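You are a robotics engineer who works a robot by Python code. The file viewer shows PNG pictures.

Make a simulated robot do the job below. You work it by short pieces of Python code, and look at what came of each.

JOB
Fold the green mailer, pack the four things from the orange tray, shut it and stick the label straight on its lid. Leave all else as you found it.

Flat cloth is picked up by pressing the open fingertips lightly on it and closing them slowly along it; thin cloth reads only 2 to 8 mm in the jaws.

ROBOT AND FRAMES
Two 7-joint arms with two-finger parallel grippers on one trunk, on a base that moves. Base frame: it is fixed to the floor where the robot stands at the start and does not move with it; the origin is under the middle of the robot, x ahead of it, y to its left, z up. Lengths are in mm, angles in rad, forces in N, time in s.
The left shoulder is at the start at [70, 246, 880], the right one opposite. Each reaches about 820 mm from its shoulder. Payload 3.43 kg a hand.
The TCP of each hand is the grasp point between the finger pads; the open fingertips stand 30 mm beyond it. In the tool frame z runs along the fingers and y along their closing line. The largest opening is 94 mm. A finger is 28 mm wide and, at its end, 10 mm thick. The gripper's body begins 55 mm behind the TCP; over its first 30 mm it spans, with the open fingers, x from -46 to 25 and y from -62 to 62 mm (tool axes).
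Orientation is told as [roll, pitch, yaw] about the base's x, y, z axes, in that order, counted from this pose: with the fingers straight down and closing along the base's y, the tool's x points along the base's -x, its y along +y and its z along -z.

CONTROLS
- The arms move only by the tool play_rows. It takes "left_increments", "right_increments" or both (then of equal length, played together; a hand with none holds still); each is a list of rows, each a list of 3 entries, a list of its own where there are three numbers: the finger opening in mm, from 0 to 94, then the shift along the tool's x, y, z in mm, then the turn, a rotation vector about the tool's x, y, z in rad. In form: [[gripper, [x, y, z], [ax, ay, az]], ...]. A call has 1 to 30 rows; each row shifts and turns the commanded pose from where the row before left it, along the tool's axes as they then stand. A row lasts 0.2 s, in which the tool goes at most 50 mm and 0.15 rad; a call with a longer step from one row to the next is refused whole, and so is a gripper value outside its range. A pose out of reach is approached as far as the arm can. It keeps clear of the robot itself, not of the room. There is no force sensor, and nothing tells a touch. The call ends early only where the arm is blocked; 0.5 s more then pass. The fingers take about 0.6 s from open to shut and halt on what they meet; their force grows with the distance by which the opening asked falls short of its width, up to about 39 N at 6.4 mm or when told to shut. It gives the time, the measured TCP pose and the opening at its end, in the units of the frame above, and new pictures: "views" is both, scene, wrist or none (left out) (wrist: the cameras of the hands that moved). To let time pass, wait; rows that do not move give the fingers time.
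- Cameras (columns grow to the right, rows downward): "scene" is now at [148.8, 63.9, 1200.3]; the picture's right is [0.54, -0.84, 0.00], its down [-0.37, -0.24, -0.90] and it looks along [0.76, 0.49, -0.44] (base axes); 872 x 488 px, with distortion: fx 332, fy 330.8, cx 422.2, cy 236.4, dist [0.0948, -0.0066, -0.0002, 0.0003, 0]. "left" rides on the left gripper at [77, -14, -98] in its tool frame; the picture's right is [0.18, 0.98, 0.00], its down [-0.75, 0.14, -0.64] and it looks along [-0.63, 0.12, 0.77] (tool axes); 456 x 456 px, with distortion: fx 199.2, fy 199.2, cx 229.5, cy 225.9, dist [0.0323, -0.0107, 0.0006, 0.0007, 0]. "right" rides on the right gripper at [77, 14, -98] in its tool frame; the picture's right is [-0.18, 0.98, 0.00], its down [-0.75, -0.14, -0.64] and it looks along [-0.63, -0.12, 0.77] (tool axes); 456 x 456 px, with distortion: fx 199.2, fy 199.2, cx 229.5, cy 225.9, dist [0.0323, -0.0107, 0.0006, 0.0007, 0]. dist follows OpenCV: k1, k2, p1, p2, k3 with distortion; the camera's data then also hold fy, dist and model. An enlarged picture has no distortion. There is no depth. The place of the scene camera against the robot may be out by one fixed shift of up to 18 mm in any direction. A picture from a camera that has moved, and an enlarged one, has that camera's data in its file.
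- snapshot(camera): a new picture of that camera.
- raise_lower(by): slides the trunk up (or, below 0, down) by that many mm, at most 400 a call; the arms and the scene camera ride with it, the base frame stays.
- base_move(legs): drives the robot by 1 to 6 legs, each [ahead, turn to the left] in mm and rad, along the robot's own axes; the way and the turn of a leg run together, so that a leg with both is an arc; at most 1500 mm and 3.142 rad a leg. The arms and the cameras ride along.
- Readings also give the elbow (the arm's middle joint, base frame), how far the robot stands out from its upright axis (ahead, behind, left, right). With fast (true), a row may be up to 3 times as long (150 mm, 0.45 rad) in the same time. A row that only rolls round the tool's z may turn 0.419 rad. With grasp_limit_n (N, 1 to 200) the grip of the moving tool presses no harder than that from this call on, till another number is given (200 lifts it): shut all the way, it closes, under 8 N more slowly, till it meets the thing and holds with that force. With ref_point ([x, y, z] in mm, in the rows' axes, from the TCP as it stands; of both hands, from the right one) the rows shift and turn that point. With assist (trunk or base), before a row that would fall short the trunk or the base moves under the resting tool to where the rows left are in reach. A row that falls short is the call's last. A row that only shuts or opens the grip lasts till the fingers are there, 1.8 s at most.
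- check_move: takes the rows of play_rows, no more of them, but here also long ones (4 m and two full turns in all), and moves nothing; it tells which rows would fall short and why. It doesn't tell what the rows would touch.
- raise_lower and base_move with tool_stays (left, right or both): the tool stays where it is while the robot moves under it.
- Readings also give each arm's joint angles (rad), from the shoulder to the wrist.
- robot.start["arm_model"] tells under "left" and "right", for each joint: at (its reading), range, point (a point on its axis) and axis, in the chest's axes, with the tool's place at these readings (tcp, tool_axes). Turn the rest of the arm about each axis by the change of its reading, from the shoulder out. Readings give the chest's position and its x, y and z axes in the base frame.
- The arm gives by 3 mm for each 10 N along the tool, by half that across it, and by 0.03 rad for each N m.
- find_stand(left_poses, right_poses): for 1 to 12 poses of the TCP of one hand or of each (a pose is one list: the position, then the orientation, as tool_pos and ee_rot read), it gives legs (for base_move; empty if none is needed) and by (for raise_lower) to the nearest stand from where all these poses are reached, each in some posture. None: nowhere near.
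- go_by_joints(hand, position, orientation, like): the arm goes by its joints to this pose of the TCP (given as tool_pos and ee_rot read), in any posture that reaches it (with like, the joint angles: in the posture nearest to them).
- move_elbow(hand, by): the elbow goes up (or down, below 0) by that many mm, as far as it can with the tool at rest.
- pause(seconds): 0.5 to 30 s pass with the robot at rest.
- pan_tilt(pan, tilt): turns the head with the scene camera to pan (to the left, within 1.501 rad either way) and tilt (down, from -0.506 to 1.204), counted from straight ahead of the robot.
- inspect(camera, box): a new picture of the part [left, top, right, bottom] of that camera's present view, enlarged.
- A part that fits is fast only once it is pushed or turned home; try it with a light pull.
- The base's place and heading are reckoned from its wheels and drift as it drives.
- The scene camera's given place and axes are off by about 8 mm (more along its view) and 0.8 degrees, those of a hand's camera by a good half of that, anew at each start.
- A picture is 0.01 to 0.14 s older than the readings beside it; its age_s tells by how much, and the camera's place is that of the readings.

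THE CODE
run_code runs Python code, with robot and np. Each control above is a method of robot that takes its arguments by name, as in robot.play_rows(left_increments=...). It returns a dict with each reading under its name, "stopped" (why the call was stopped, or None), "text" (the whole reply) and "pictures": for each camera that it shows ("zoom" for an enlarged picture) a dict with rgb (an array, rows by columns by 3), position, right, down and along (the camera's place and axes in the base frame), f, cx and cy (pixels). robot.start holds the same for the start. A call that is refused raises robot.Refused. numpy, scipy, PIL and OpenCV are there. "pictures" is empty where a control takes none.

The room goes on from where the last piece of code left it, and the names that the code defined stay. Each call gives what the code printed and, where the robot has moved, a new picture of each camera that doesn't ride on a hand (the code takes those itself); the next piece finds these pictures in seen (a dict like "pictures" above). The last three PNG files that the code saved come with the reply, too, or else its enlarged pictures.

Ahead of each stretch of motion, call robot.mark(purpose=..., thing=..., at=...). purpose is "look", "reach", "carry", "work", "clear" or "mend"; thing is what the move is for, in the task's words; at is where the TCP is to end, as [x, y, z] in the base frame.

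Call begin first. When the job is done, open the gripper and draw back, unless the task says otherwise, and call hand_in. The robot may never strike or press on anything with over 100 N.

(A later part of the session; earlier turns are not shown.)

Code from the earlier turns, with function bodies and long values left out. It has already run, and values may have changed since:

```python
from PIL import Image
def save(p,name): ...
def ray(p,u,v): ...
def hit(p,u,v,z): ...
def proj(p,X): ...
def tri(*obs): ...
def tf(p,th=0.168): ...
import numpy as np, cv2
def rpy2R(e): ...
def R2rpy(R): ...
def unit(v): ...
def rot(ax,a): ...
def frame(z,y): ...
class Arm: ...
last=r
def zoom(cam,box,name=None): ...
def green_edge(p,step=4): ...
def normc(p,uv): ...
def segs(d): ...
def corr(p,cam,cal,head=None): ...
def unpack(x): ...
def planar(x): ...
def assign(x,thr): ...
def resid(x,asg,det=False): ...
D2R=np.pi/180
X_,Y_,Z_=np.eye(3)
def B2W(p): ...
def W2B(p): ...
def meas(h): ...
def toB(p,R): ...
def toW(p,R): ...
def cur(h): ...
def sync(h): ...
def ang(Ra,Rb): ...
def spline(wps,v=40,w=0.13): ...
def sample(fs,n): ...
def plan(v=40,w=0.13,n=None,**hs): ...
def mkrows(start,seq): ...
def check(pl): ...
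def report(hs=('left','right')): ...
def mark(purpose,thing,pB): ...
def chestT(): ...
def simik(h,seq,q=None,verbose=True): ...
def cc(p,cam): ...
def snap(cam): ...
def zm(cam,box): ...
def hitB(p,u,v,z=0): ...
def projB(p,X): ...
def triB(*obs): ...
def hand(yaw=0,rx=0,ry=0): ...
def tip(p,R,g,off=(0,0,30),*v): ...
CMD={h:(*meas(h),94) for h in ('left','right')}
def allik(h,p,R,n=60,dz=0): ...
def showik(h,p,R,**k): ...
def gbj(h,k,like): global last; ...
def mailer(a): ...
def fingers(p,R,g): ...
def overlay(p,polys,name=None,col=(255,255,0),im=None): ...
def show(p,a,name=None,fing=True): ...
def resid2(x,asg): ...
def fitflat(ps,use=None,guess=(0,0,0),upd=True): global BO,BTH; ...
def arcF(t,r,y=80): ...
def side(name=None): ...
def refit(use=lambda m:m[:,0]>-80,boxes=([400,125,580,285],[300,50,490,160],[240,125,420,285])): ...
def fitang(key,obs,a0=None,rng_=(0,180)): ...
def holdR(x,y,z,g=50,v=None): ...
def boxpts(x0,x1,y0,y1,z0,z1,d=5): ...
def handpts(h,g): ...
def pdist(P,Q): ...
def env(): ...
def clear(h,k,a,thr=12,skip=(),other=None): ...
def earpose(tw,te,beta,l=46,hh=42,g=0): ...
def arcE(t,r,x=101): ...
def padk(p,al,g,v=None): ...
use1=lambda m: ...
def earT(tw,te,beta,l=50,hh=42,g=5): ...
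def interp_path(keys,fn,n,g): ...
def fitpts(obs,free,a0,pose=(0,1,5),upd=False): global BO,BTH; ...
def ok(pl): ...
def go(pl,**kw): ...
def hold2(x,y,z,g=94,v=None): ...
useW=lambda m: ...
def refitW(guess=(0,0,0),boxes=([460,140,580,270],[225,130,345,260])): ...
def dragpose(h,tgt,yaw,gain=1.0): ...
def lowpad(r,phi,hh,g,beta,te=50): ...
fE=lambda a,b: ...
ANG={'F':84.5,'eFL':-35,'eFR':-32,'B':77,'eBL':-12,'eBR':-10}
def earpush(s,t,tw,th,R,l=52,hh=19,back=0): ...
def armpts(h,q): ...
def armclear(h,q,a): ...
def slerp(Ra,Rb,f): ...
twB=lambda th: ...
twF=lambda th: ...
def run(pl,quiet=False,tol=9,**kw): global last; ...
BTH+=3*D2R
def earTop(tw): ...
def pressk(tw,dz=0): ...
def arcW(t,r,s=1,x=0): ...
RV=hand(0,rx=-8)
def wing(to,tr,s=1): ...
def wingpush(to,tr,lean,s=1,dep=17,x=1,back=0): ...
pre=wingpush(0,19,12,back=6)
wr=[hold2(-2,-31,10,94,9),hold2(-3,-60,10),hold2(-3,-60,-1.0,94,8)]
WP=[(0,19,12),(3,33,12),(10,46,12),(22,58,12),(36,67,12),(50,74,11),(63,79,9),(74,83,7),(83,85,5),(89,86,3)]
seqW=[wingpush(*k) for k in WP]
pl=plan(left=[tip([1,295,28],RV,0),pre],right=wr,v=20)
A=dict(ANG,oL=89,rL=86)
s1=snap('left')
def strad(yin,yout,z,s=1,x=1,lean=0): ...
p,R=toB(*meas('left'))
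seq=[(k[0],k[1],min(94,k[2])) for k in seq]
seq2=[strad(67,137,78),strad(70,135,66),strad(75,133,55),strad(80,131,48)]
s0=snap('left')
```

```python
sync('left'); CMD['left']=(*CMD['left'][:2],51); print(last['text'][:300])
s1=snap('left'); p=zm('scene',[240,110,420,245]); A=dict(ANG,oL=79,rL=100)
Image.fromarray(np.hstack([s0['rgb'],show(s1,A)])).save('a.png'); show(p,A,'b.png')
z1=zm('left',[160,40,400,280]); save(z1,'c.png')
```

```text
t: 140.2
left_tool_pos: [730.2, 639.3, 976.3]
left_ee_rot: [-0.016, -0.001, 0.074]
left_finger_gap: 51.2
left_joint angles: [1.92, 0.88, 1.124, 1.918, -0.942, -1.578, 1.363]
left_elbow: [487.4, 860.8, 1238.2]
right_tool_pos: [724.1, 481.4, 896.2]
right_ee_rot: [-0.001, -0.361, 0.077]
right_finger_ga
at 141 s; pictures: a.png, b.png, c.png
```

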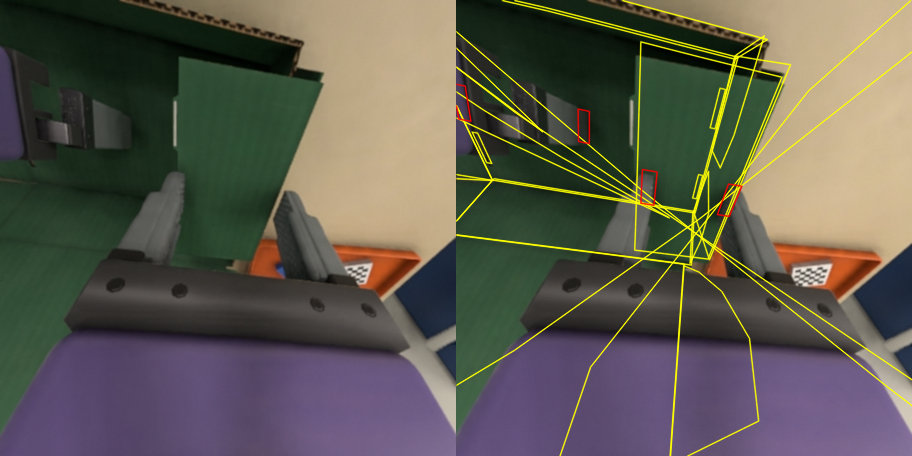

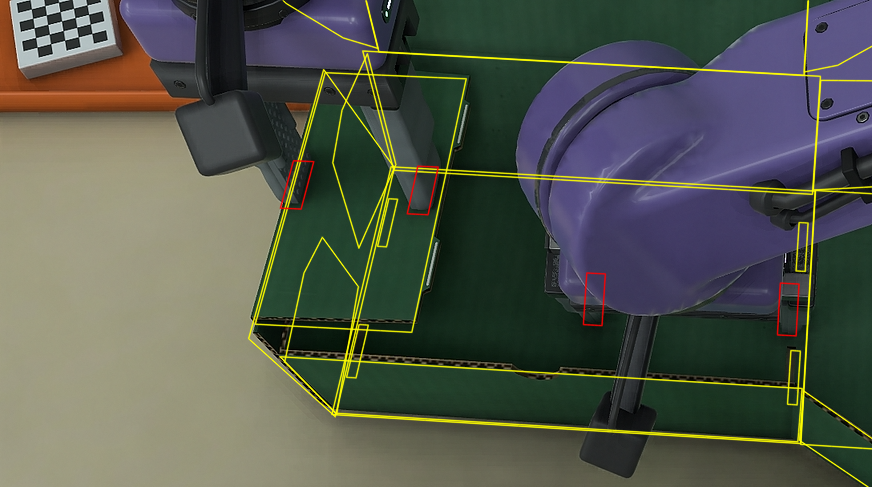

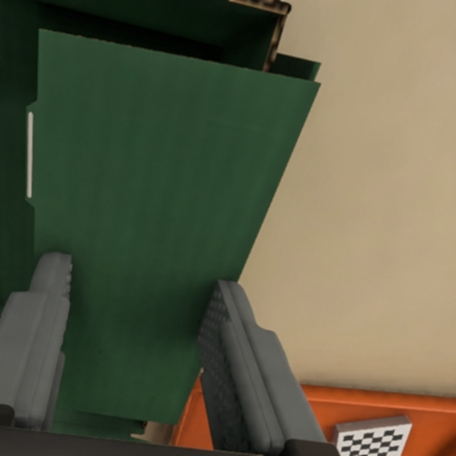

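```python
def inpad(yin,z,g,lean,s=1,x=2): return tip([x,s*yin,z],hand(0,rx=-lean*s),g,(0,-s*g/2,30))
seq=[inpad(73,85,51,-3),inpad(72,86,51,-6),inpad(69,86,62,-6),inpad(66,86,73,-6),inpad(63,86,84,-6),inpad(60,86,94,-6),inpad(60,85,94,-4)]
mark('mend','left side wall of the green mailer',seq[-1][0])
print(clear('left',seq[-1],dict(ANG,oL=89,rL=88),thr=15,skip=('f/iL',),other=cur('right')))
go({'left':seq})
A=dict(ANG,oL=88,rL=90)
s1=zm('left',[130,40,370,280]); p=zm('scene',[240,110,420,245])
Image.fromarray(np.hstack([s1['rgb'],show(s1,A)])).save('a.png'); show(p,A,'b.png');
```

```text
['otherhand 41']
t 142.5
left B [  3.4 104.8 116.4] dev [ 1.4  0.  -1.8] rdev [-0.001, -0.014, -0.0] gap 93.9 q [1.932, 0.853, 1.107, 1.927, -0.974, -1.635, 1.424]
right B [-13.3 -57.9  33. ] dev [-0.1  2.1  5.8] rdev [0.0, -0.013, 0.005] gap 94.0 q [1.709, 0.136, 1.133, 1.778, -1.497, -1.419, 2.229]
at 143 s; pictures: scene, a.png, b.png
```

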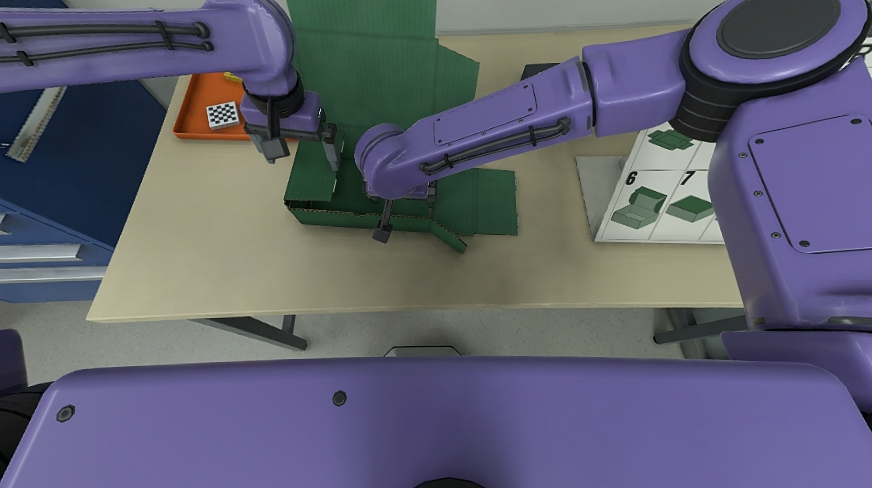

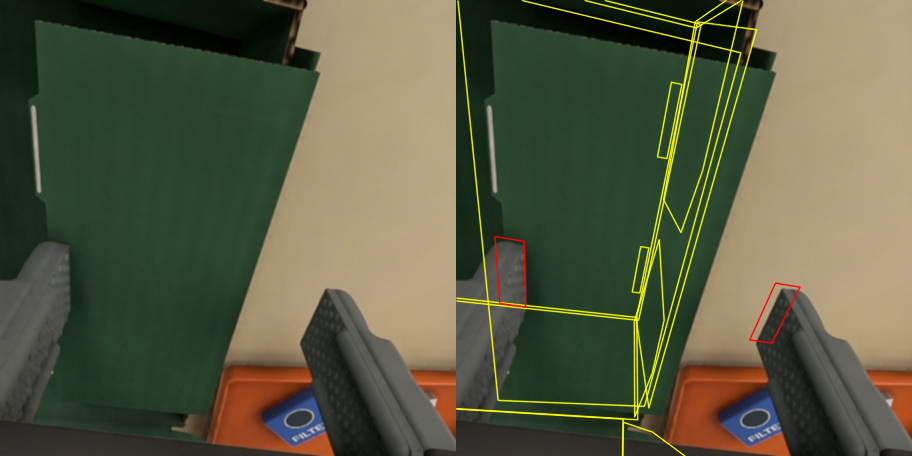

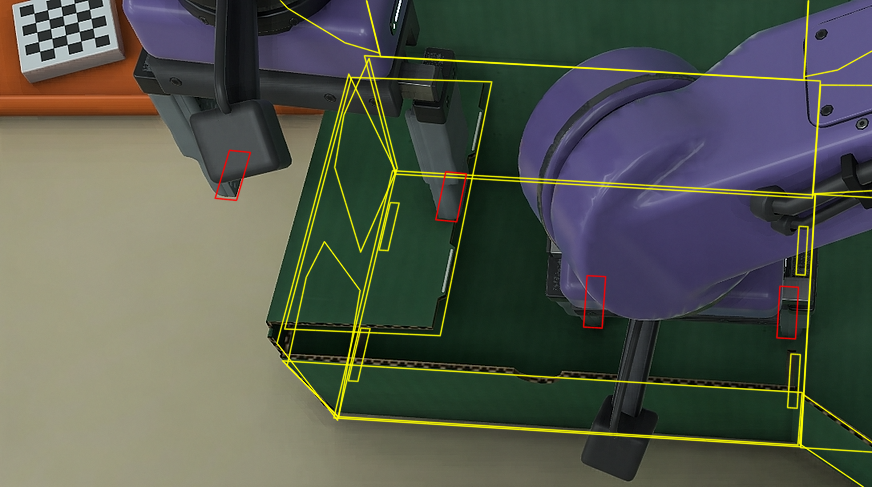

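```python
mark('work','left side wall of the green mailer',strad(104,124,32)[0])
go({'left':[inpad(60,79,94,-3),inpad(60.5,72,94,-2),inpad(62,65,94,-1)]},tol=7)
go({'left':[inpad(65,58,88,0),inpad(70,52,76,0),inpad(76,47,62,0),inpad(82,43,50,0)]},tol=7)
A=dict(ANG,oL=84,rL=140)
s1=zm('left',[130,40,370,280]); p=zm('scene',[240,110,420,245])
Image.fromarray(np.hstack([s1['rgb'],show(s1,A)])).save('a.png'); show(p,A,'b.png');
```

```text
CHECK None []
left B [  2.4 104.3 102.3] dev [ 0.4 -4.2  6.4] rdev [-0.035, -0.015, -0.003] gap 94.0 q [1.88, 0.906, 1.133, 1.923, -0.997, -1.553, 1.34]
right B [-13.6 -58.3  33. ] dev [-0.3  1.7  5.8] rdev [0.004, -0.016, 0.006] gap 93.3 q [1.714, 0.134, 1.136, 1.778, -1.491, -1.424, 2.231]
Traceback (most recent call last):
  File "code87", line 3, in <module>
    go({'left':[inpad(60,79,94,-3),inpad(60.5,72,94,-2),inpad(62,65,94,-1)]},tol=7)
    ~~^^^^^^^^^^^^^^^^^^^^^^^^^^^^^^^^^^^^^^^^^^^^^^^^^^^^^^^^^^^^^^^^^^^^^^^^^^^^^
  File "code49", line 13, in go
    if not run(pl,**kw): raise RuntimeError('stopped')
                         ^^^^^^^^^^^^^^^^^^^^^^^^^^^^^
RuntimeError: stopped
at 144 s; pictures: scene
```

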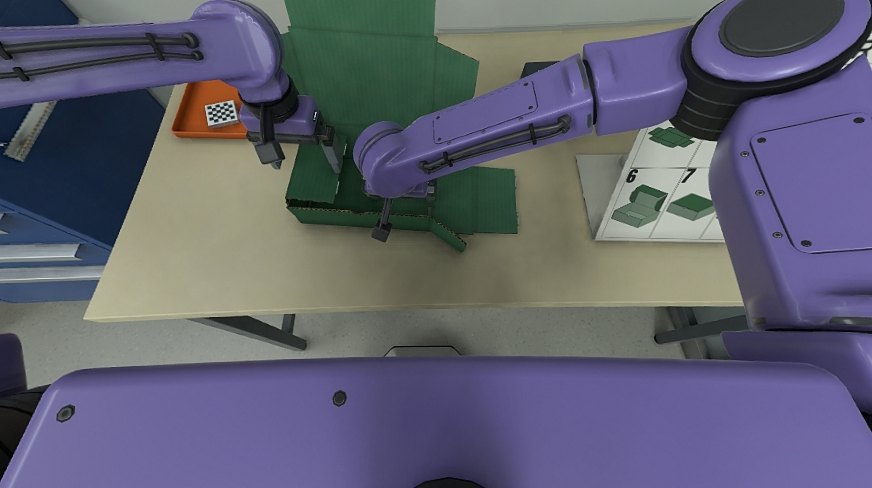

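```python
z0=zm('left',[150,10,380,240]); z1=zm('left',[130,150,330,350]); Image.fromarray(np.hstack([z0['rgb'],z1['rgb']])).save('a.png')
p=zm('scene',[270,165,380,235]); save(p,'b.png')
w=snap('right'); Image.fromarray(w['rgb']).resize((912,912),Image.LANCZOS).save('c.png')
```

```text
at 145 s; pictures: a.png, b.png, c.png
```

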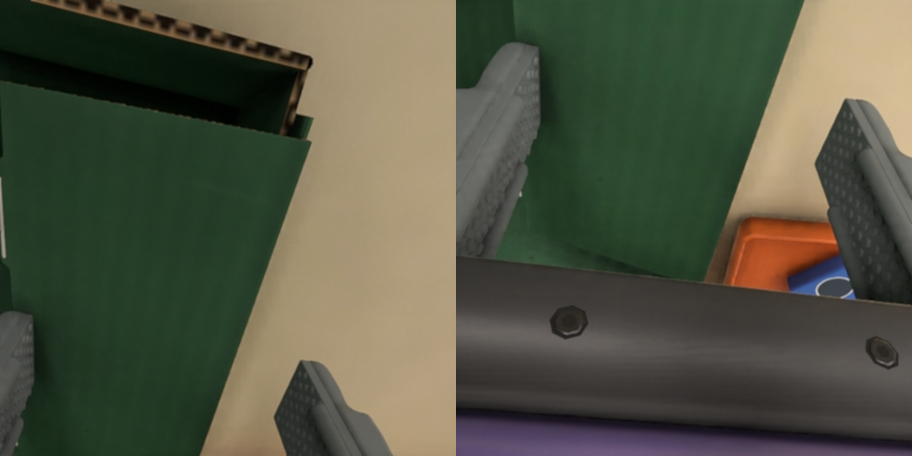

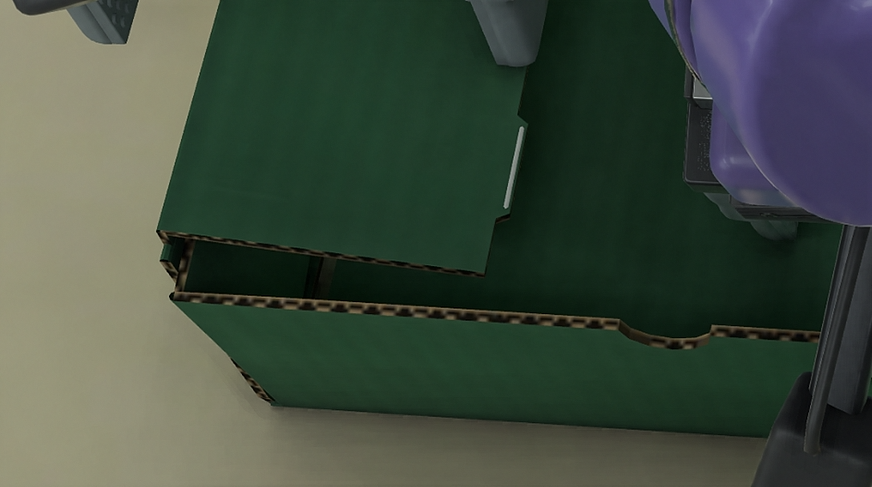

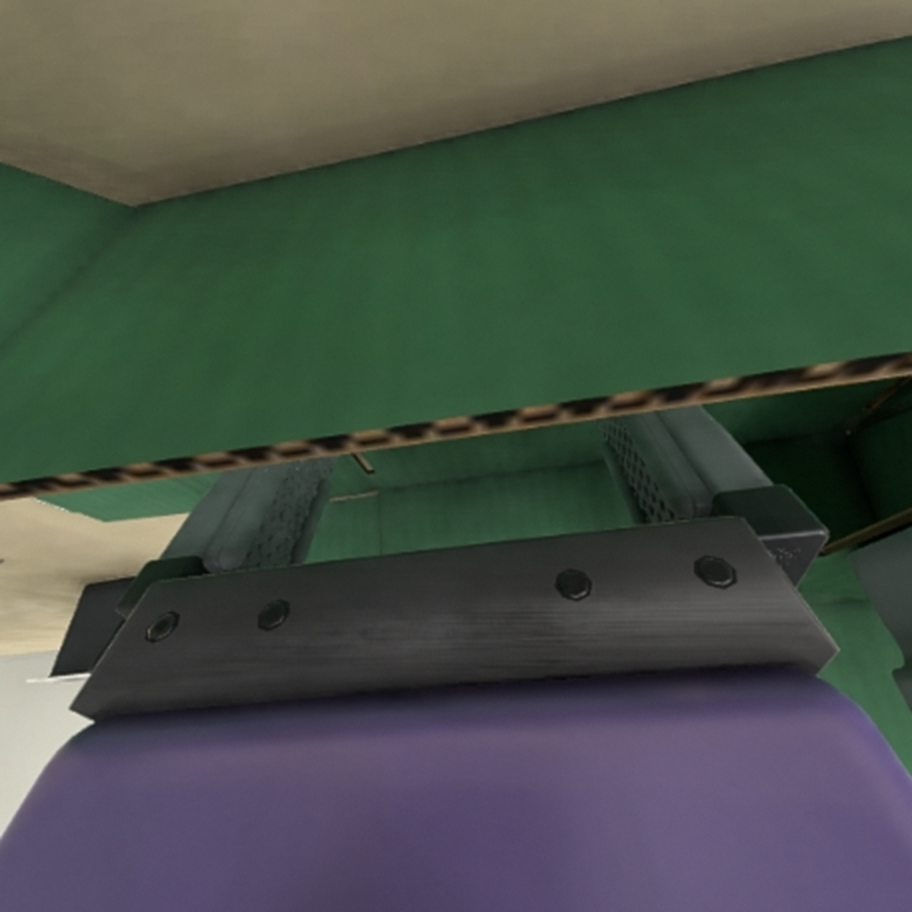

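```python
pz=zm('scene',[278,192,312,214]); save(pz,'a.png')
z2=zm('left',[275,25,345,95]); save(z2,'b.png')
pz2=zm('scene',[290,105,370,160]); save(pz2,'c.png')
print('panel end front',triB((p,485,273),(z0,0,82)))
print('panel roll front',triB((p,158,232),(z0,311,142)))
print('outer top front',triB((p,163,258),(z0,313,118)))
print('front wall top',triB((p,172,296),(z0,311,60)))
```

```text
panel end front (array([-67.9,  50.3,  64.9]), [0.3, 0.3])
panel roll front (array([-70.8, 125.8,  80.6]), [1.2, 1.2])
outer top front (array([-75. , 125.7,  75.6]), [1.4, 1.4])
front wall top (array([-84.7, 121.4,  74.6]), [1.2, 1.2])
at 145 s; pictures: a.png, b.png, c.png
```

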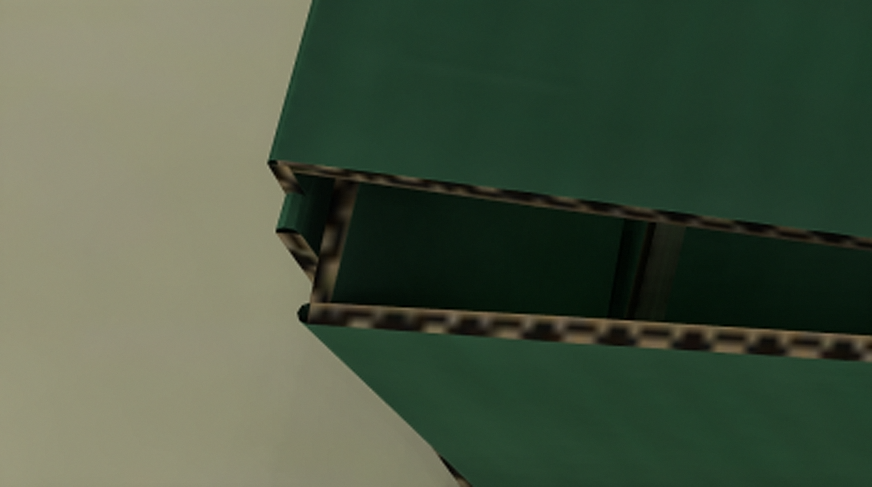

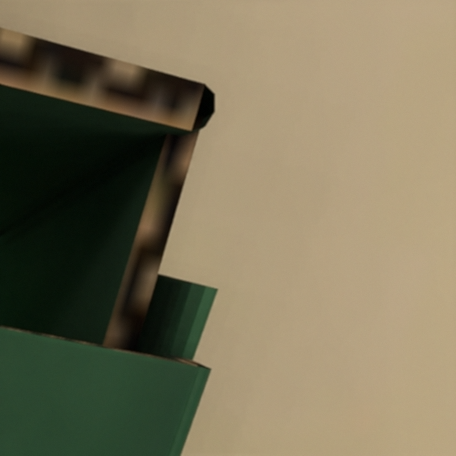

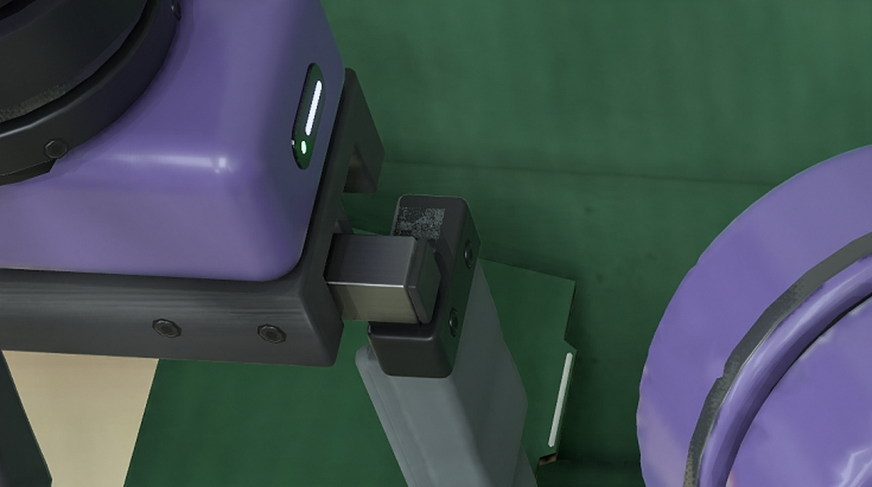

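```python
z3=zm('right',[345,165,456,300]); 
im=np.clip(z3['rgb'].astype(float)**0.6*9,0,255).astype(np.uint8); z3b=dict(z3,rgb=im)
Image.fromarray(np.hstack([im,overlay(z3b,[mailer(dict(ANG))[k] for k in('eBL','B','base')])])).save('a.png')
pa=zm('scene',[235,0,595,270]); show(pa,dict(ANG,oL=88,rL=103),'b.png')
z4=zm('left',[215,225,305,315]); Image.fromarray(np.hstack([z4['rgb'],overlay(z4,[mailer(dict(ANG))[k] for k in('eBL','B')])])).save('c.png')
```

```text
at 145 s; pictures: a.png, b.png, c.png
```

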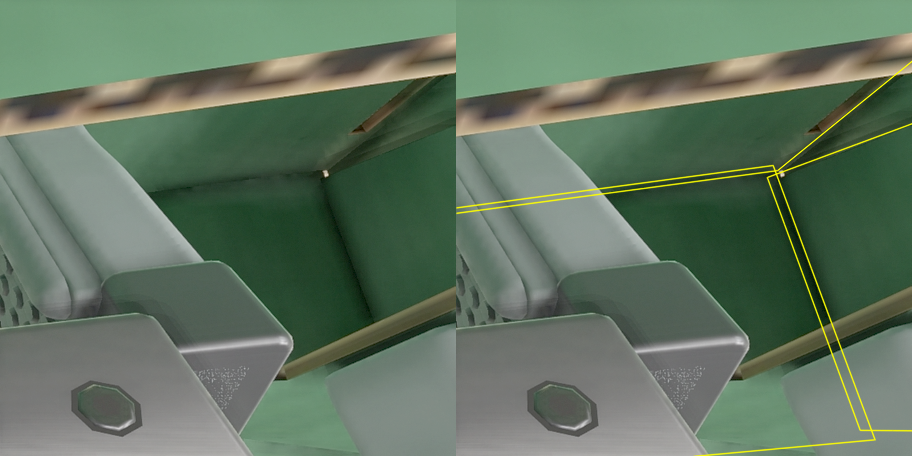

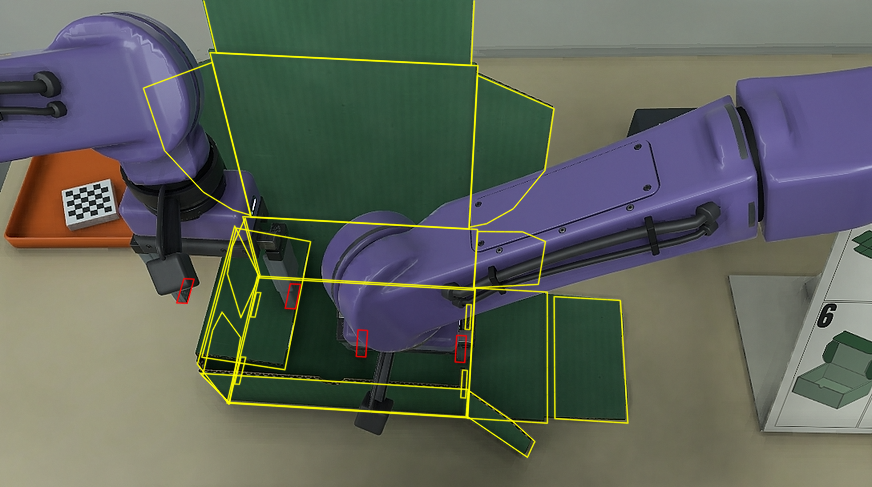

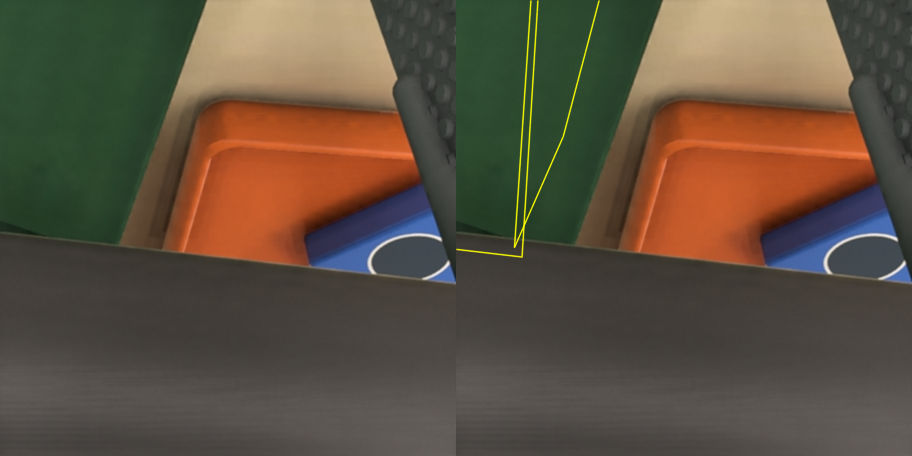

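```python
mark('mend','left side wall of the green mailer',inpad(60.5,83,94,-3)[0])
go({'left':[inpad(61,74,94,-2),inpad(60.5,83,94,-3)]})
def earS(t,tw,te,beta,l,hh,g=0,out=0):
    tw,te,b=tw*D2R,te*D2R,beta*D2R
    w=np.array([np.cos(tw),0,np.sin(tw)]); n=np.array([-np.sin(tw),0,np.cos(tw)])
    r=np.cos(te)*t*Y_+np.sin(te)*n; ne=np.cos(te)*n-np.sin(te)*t*Y_; u=np.cos(b)*r+np.sin(b)*w
    return (np.array([79,119.5*t,-1.5])+hh*w+l*r+u*(30+out),frame(-u,-t*ne),g)
A=dict(ANG,oL=86,rL=92)
GR=(63,60,42)
cr=cur('right'); kp=earS(-1,75,-8,*GR,g=34,out=32); kg=earS(-1,75,-8,*GR,g=34)
wr=[(cr[0]+[2,0,30],cr[1],94,18),tip([15,-140,80],hand(35,rx=10,ry=-8),50),tip([65,-205,78],hand(80,rx=24,ry=6),34),kp]
pl=plan(right=wr,v=35); Q=simik('right',pl['right']+[kg]); print(ok({'right':pl['right']+[kg]}))
for k,q in zip(pl['right']+[kg],Q): print(clear('right',k,A,thr=10,other=cur('left')),armclear('right',q,A))
print(clear('right',earS(-1,90,-3,*GR),dict(A,B=90,eBR=-3),thr=12,skip=('f/eBR',)),clear('left',cur('left'),dict(A,B=91),thr=30,skip=('f/iL',)))
pa=zm('scene',[420,100,540,180]); show(pa,A,'b.png');
```

```text
t 145.7
left B [  3.  105.9 110.8] dev [ 1.  -0.  -4.7] rdev [-0.002, -0.009, -0.002] gap 94.0 q [1.932, 0.866, 1.107, 1.923, -0.965, -1.621, 1.4]
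right B [-13.  -59.1  32.4] dev [0.2 0.9 5.2] rdev [-0.001, -0.014, 0.008] gap 93.8 q [1.716, 0.14, 1.138, 1.784, -1.489, -1.422, 2.225]
right maxerr 0.000 maxstep 0.25 q [ 1.38  0.55  1.6   1.21 -0.64 -1.64 -0.51] elbowB [-102. -480.  269.]
True
[] ('board', 107)
[] ('board', 110)
[] ('board', 110)
[] ('board', 115)
[] ('board', 121)
[] ('board', 114)
[] ('board', 105)
[] ('board', 95)
[] ('board', 84)
[] ('board', 70)
[] ('board', 54)
[] ('board', 38)
[] ('board', 22)
[] ('board', 7)
[] ('board', -11)
[] ('board', -19)
['body/dR 9', 'cam/disp 6'] ('board', -14)
['body/dR 8'] ['body/lid 24', 'body/T 23', 'body/dL 24', 'wrist/T 13']
at 146 s; pictures: scene, b.png
```

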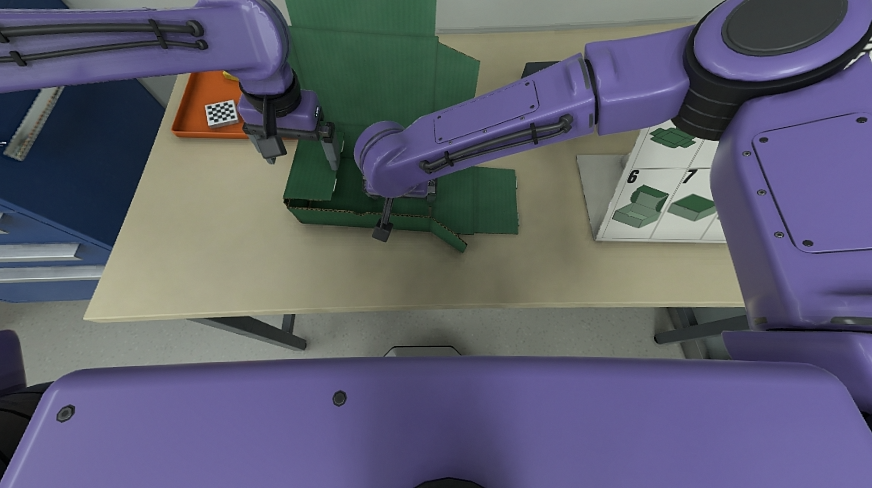

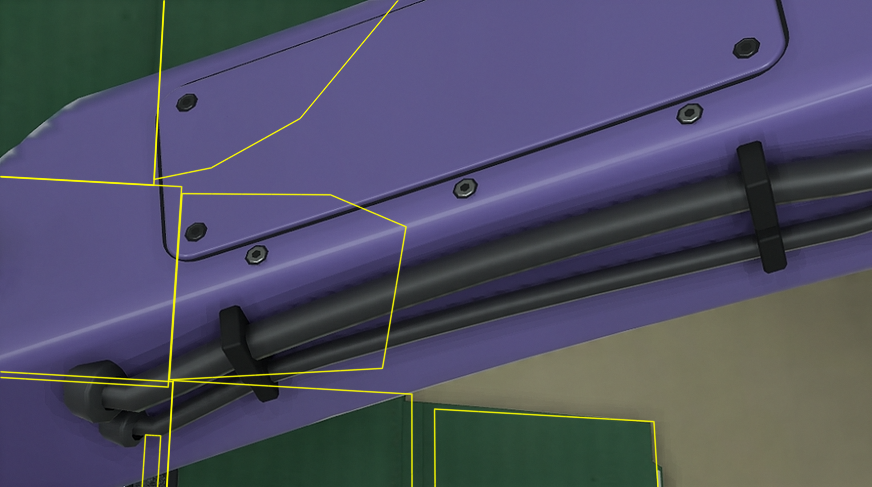

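```python
CMD['left']=(CMD['left'][0]+[0,0,-3.5],CMD['left'][1],94)
def dustS(t,tw,tl,td,beta=70,l=35,aa=111,g=0,out=0):
    tw,tl,td,b=tw*D2R,tl*D2R,td*D2R,beta*D2R
    hinge=np.array([79,111*t,-1.5])+76*np.array([np.cos(tw),0,np.sin(tw)])
    w=np.array([np.cos(tw+tl),0,np.sin(tw+tl)]); n=np.array([-np.sin(tw+tl),0,np.cos(tw+tl)])
    r=np.cos(td)*t*Y_+np.sin(td)*n; ne=np.cos(td)*n-np.sin(td)*t*Y_; u=np.cos(b)*r+np.sin(b)*w
    return (hinge+aa*w+l*r+u*(30+out),frame(-u,-t*ne),g)
kp=dustS(-1,75,0,0,g=44,out=38); kg=dustS(-1,75,0,0,g=44); ku=dustS(-1,89,-5,0)
wr=[(cr[0]+[2,0,35],cr[1],94,20),tip([15,-115,140],hand(40,rx=8,ry=-6),60),tip([75,-160,215],hand(80,rx=17,ry=8),44),kp]
pl=plan(right=wr,v=42); Q=simik('right',pl['right']+[kg,ku]); print(ok({'right':pl['right']+[kg,ku]}),len(pl['right']))
for k,q in zip(pl['right']+[kg],Q): print(clear('right',k,A,thr=12,other=cur('left')),armclear('right',q,A))
A2=dict(A,B=89,lid=-5)
print(clear('right',ku,A2,thr=12,skip=('f/dR',),other=cur('left')),armclear('right',Q[-1],A2),clear('left',cur('left'),A2,thr=30,skip=('f/iL',)))
```

```text
right maxerr 0.000 maxstep 0.41 q [ 1.61  0.54  1.71  1.43 -0.71 -1.82  0.  ] elbowB [ -96. -477.  334.]
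True 15
['otherhand 35'] ('board', 107)
['otherhand 35'] ('board', 112)
[] ('board', 114)
[] ('board', 119)
[] ('board', 124)
[] ('board', 130)
[] ('board', 130)
[] ('board', 128)
[] ('board', 125)
[] ('board', 121)
[] ('board', 117)
[] ('board', 112)
[] ('board', 104)
[] ('board', 92)
[] ('board', 82)
[] ('board', 65)
[] ('board', 76) []
at 146 s; pictures: scene
```

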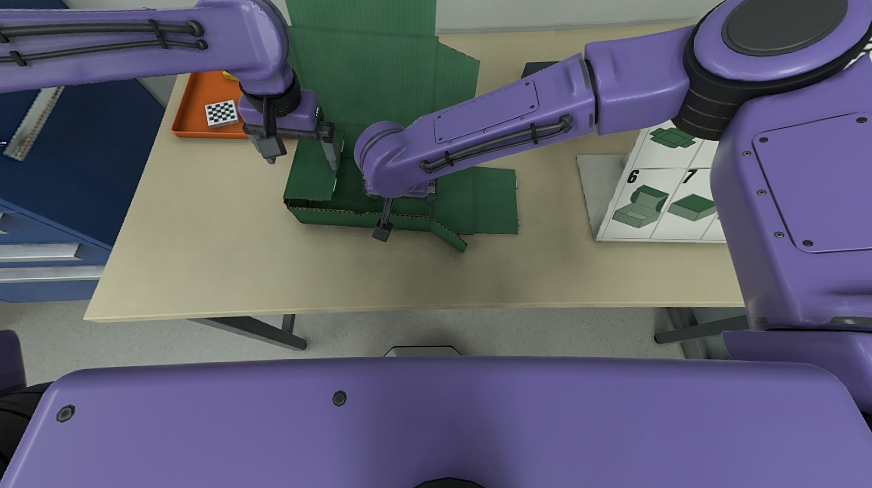

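```python
mark('mend','lid of the green mailer',kg[0])
go(pl); print(armclear('right',last['right_joint angles'],A))
w=snap('right'); Image.fromarray(np.hstack([w['rgb'],show(w,A)])).save('a.png')
pa=zm('scene',[235,0,595,270]); show(pa,A,'b.png');
```

```text
t 149.3
left B [  4.4 105.8 113.6] dev [ 2.4 -0.1  1.6] rdev [-0.002, -0.009, -0.002] gap 93.9 q [1.915, 0.869, 1.121, 1.922, -0.974, -1.627, 1.405]
right B [ 146.5 -167.6  246.3] dev [2.5 1.6 5.4] rdev [-0.001, -0.003, 0.011] gap 45.1 q [1.681, 0.319, 1.7, 0.918, -0.414, -2.136, -0.04]
('board', 86)
at 149 s; pictures: scene, a.png, b.png
```

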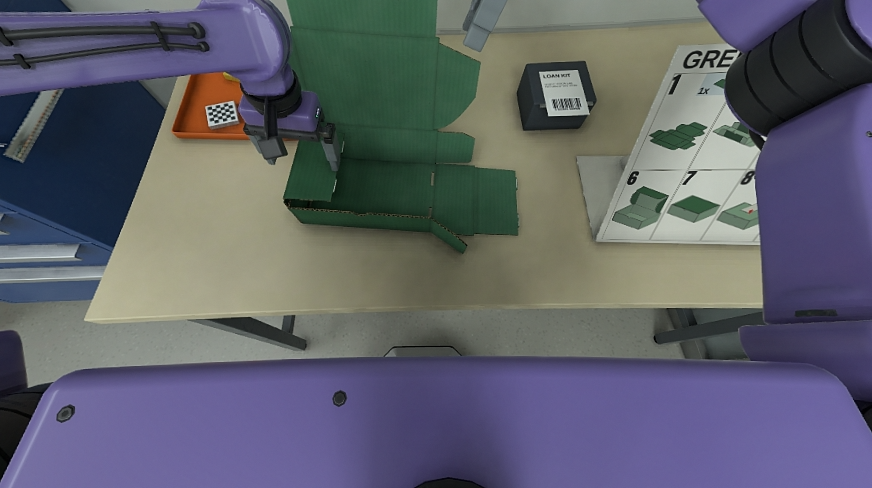

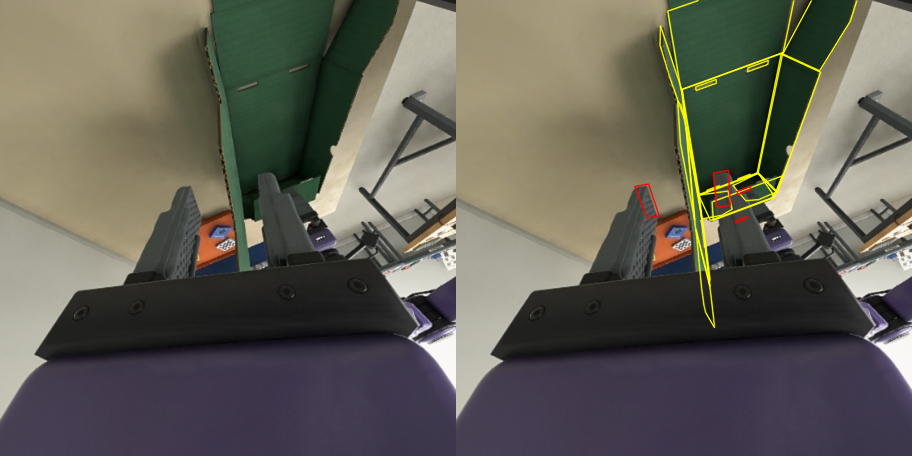

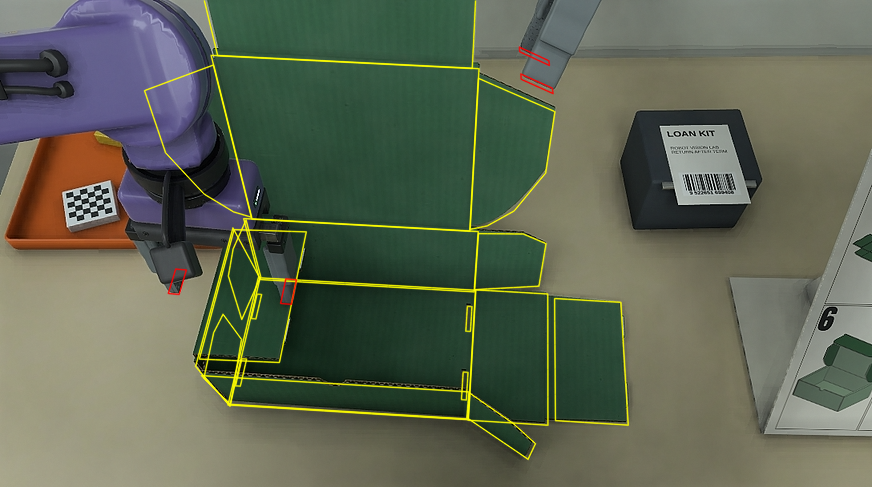

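```python
sync('right'); CMD['right']=(*CMD['right'][:2],44)
CMD['left']=(CMD['left'][0]+rot(Z_,BTH)@[1.5,0,1.0],CMD['left'][1],94)
go({'right':[dustS(-1,74.5,0,0,g=g_,out=o_) for g_,o_ in ((44,24),(36,11),(26,2),(14,0),(0,0),(0,0))]},quiet=True)
print(last['right_finger_gap'])
go({'right':[dustS(-1,tw,tl,0) for tw,tl in ((77,-0.5),(80.5,-1.5),(84,-3),(87,-4),(89,-5))]})
A=dict(A,B=89,lid=-5)
pa=zm('scene',[235,40,555,260]); show(pa,A,'b.png')
w=zm('right',[180,60,380,260]); Image.fromarray(np.hstack([w['rgb'],show(w,A)])).save('a.png')
```

```text
1.9
t 152.8
left B [  4.1 105.8 113.3] dev [ 0.6 -0.1  0.3] rdev [-0.002, -0.009, -0.002] gap 94.0 q [1.923, 0.869, 1.122, 1.923, -0.962, -1.637, 1.407]
right B [  92.3 -154.6  212.9] dev [-2.6  1.6 -0.1] rdev [-0.005, -0.012, -0.003] gap 1.7 q [1.628, 0.546, 1.698, 1.454, -0.716, -1.799, 0.012]
at 153 s; pictures: scene, b.png, a.png
```

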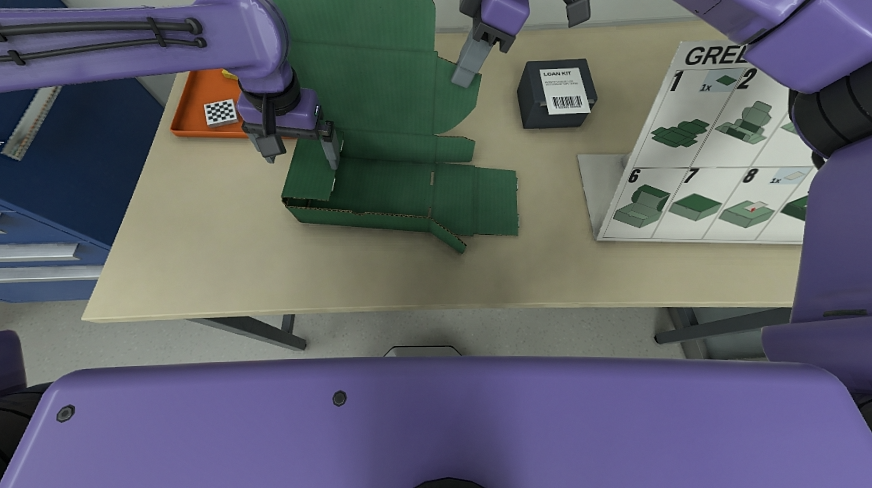

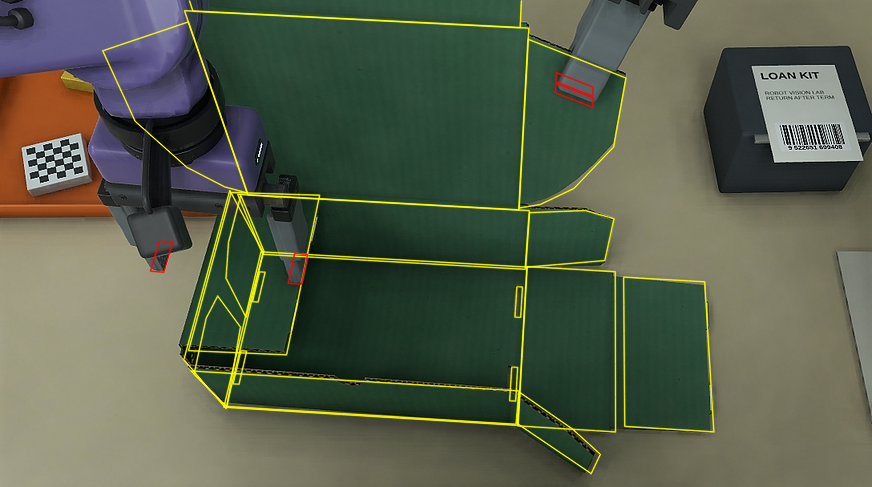

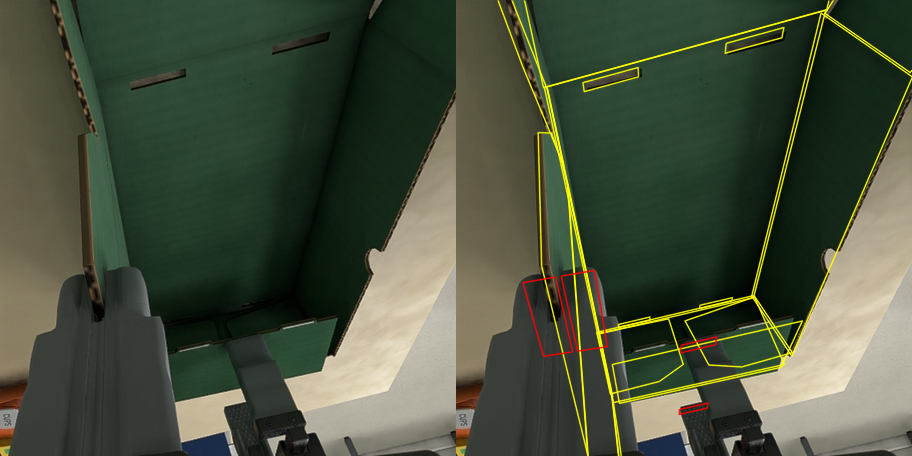

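```python
mark('work','left side wall of the green mailer',strad(104,124,32)[0])
go({'left':[inpad(60.5,77,94,-3),inpad(61,70,94,-2),inpad(62.5,63,94,-1)]},tol=6)
A=dict(A,oL=86,rL=110)
s1=zm('left',[130,20,370,260]); pz=zm('scene',[265,150,385,235]); save(pz,'b.png')
Image.fromarray(np.hstack([s1['rgb'],show(s1,A)])).save('a.png')
```

```text
t 154.5
left B [  1.5 109.9  92.8] dev [-0.5  0.9 -1.1] rdev [0.003, -0.01, 0.002] gap 94.0 q [1.887, 0.892, 1.112, 1.93, -1.012, -1.573, 1.372]
right B [  92.1 -154.5  212.6] dev [-2.7  1.7 -0.4] rdev [-0.0, -0.005, -0.002] gap 1.7 q [1.628, 0.545, 1.698, 1.45, -0.707, -1.803, 0.01]
at 154 s; pictures: scene, b.png, a.png
```

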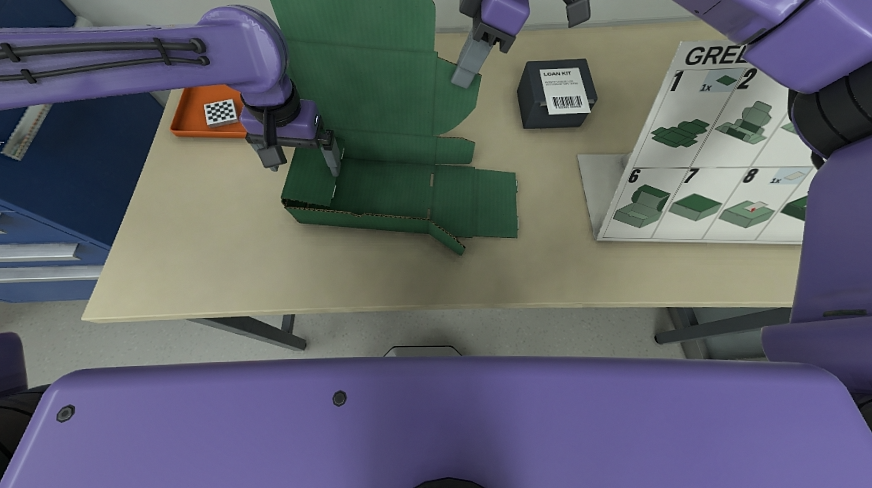

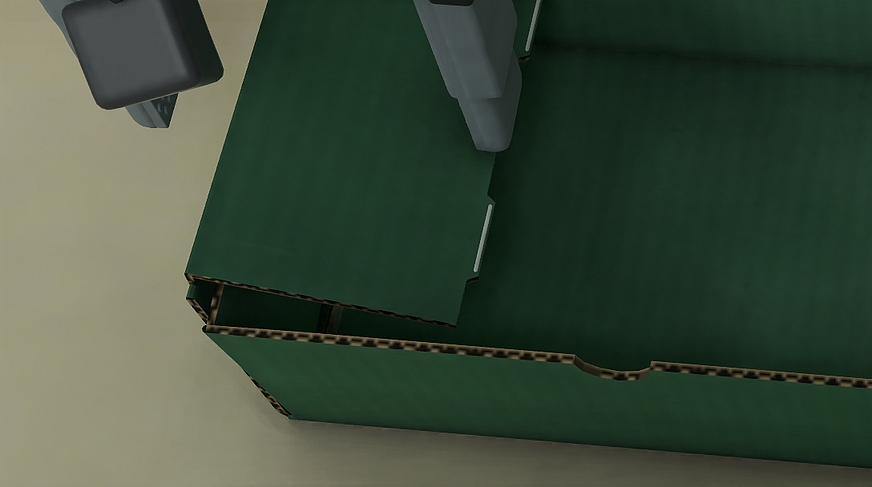

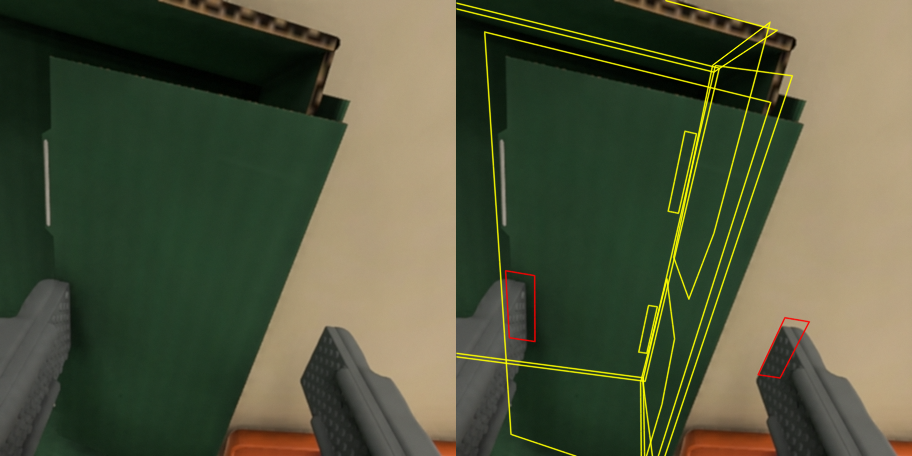

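```python
pr=zm('scene',[400,150,530,260]); save(pr,'a.png')
print('panel end front',triB((pz,456,326),(s1,51,57)),'roll',triB((pz,186,275),(s1,347,125)),'outer top',triB((pz,188,298),(s1,350,102)),'front top',triB((pz,206,330),(s1,338,44)))
print('front bottom left',hitB(pz,290,418,-2.4))
fitflat([pr],use=useW,upd=False)
```

```text
panel end front (array([-70.2,  56.5,  59.3]), [0.2, 0.2]) roll (array([-71.1, 129.9,  81.3]), [0.6, 0.6]) outer top (array([-75.3, 130.7,  75.3]), [0.7, 0.7]) front top (array([-84.7, 123.7,  73.9]), [0.7, 0.7])
front bottom left [-74.6  125.77  -2.4 ]
fit [ 1.45  2.58 -3.22] 104 0.52
at 154 s; pictures: a.png
```

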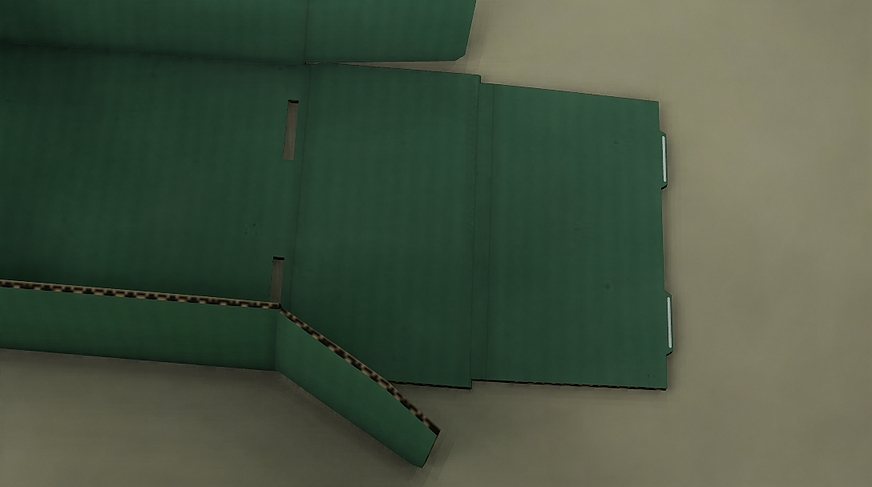

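```python
BO=B2W([1.45,2.58,0]); BTH+=-0.0322
print(cur('left')[0])
def st(yin,yout,z,s=1,x=0): return strad(yin,yout,z,s,x)
go({'left':[st(63.5,148,56),st(68.5,137,50),st(74,131,46),st(80,127.5,42),st(86,126.5,39),st(92,126,36.5)]},tol=6)
s1=zm('left',[130,0,370,240]); pz=zm('scene',[265,150,385,235]); save(pz,'b.png')
w=zm('right',[230,170,350,290]); Image.fromarray(np.hstack([s1['rgb'],w['rgb']])).save('a.png')
```

```text
[ -2.88 106.35  93.82]
t 156.7
left B [ -0.2 109.8  66.5] dev [-0.2  0.8 -0. ] rdev [-0.002, -0.01, -0.002] gap 34.5 q [1.833, 0.895, 1.098, 1.906, -1.072, -1.496, 1.288]
right B [  95.5 -154.4  212.5] dev [-3.   1.4 -0.5] rdev [-0.001, -0.008, -0.004] gap 2.0 q [1.628, 0.548, 1.7, 1.454, -0.712, -1.799, 0.01]
at 157 s; pictures: scene, b.png, a.png
```

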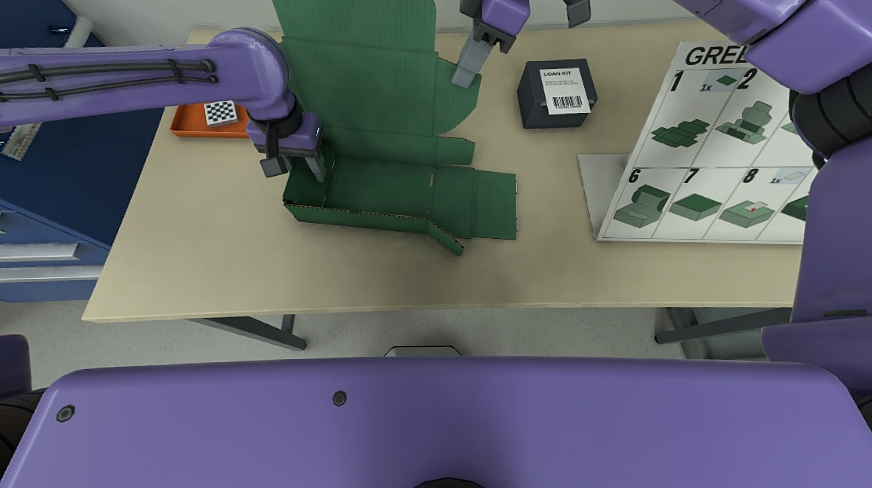

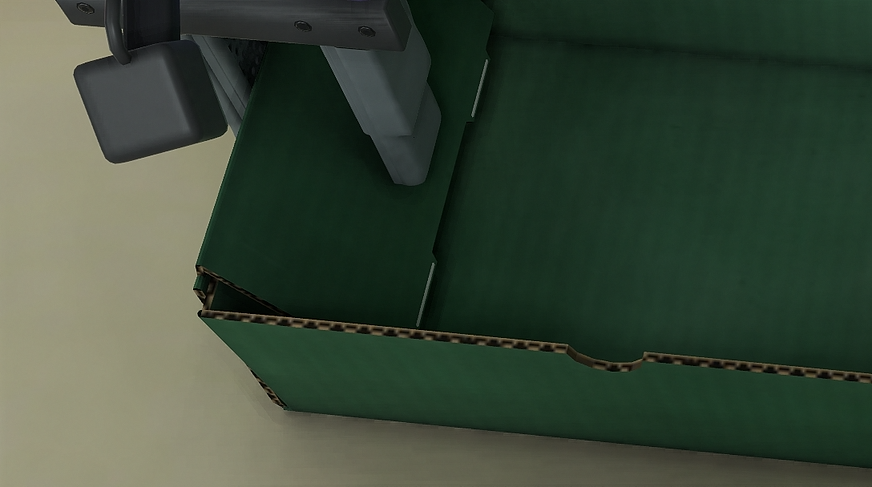

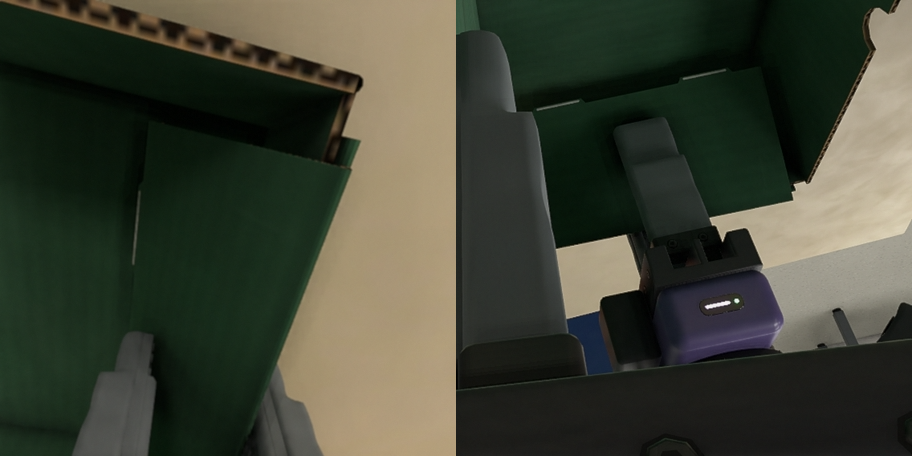

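```python
go({'left':[st(98,126,34.5),st(103,125.5,33),st(108,125,32),st(112,124.5,31),st(114,123.5,31),st(114,123.5,31)]},tol=6)
s1=zm('left',[130,0,370,240]); pz=zm('scene',[265,135,385,235]); save(pz,'b.png')
w=zm('right',[230,170,350,290]); Image.fromarray(np.hstack([s1['rgb'],w['rgb']])).save('a.png')
pz2=zm('scene',[278,192,312,214]); save(pz2,'c.png')
```

```text
t 158.2
left B [ -0.4 118.3  64.7] dev [-0.4 -0.4  3.7] rdev [-0.008, -0.009, -0.002] gap 13.2 q [1.799, 0.925, 1.124, 1.899, -1.084, -1.508, 1.265]
right B [  96.2 -155.5  212.5] dev [-2.3  0.2 -0.5] rdev [-0.0, -0.015, -0.005] gap 2.0 q [1.627, 0.55, 1.698, 1.459, -0.721, -1.794, 0.012]
at 159 s; pictures: scene, b.png, a.png, c.png
```

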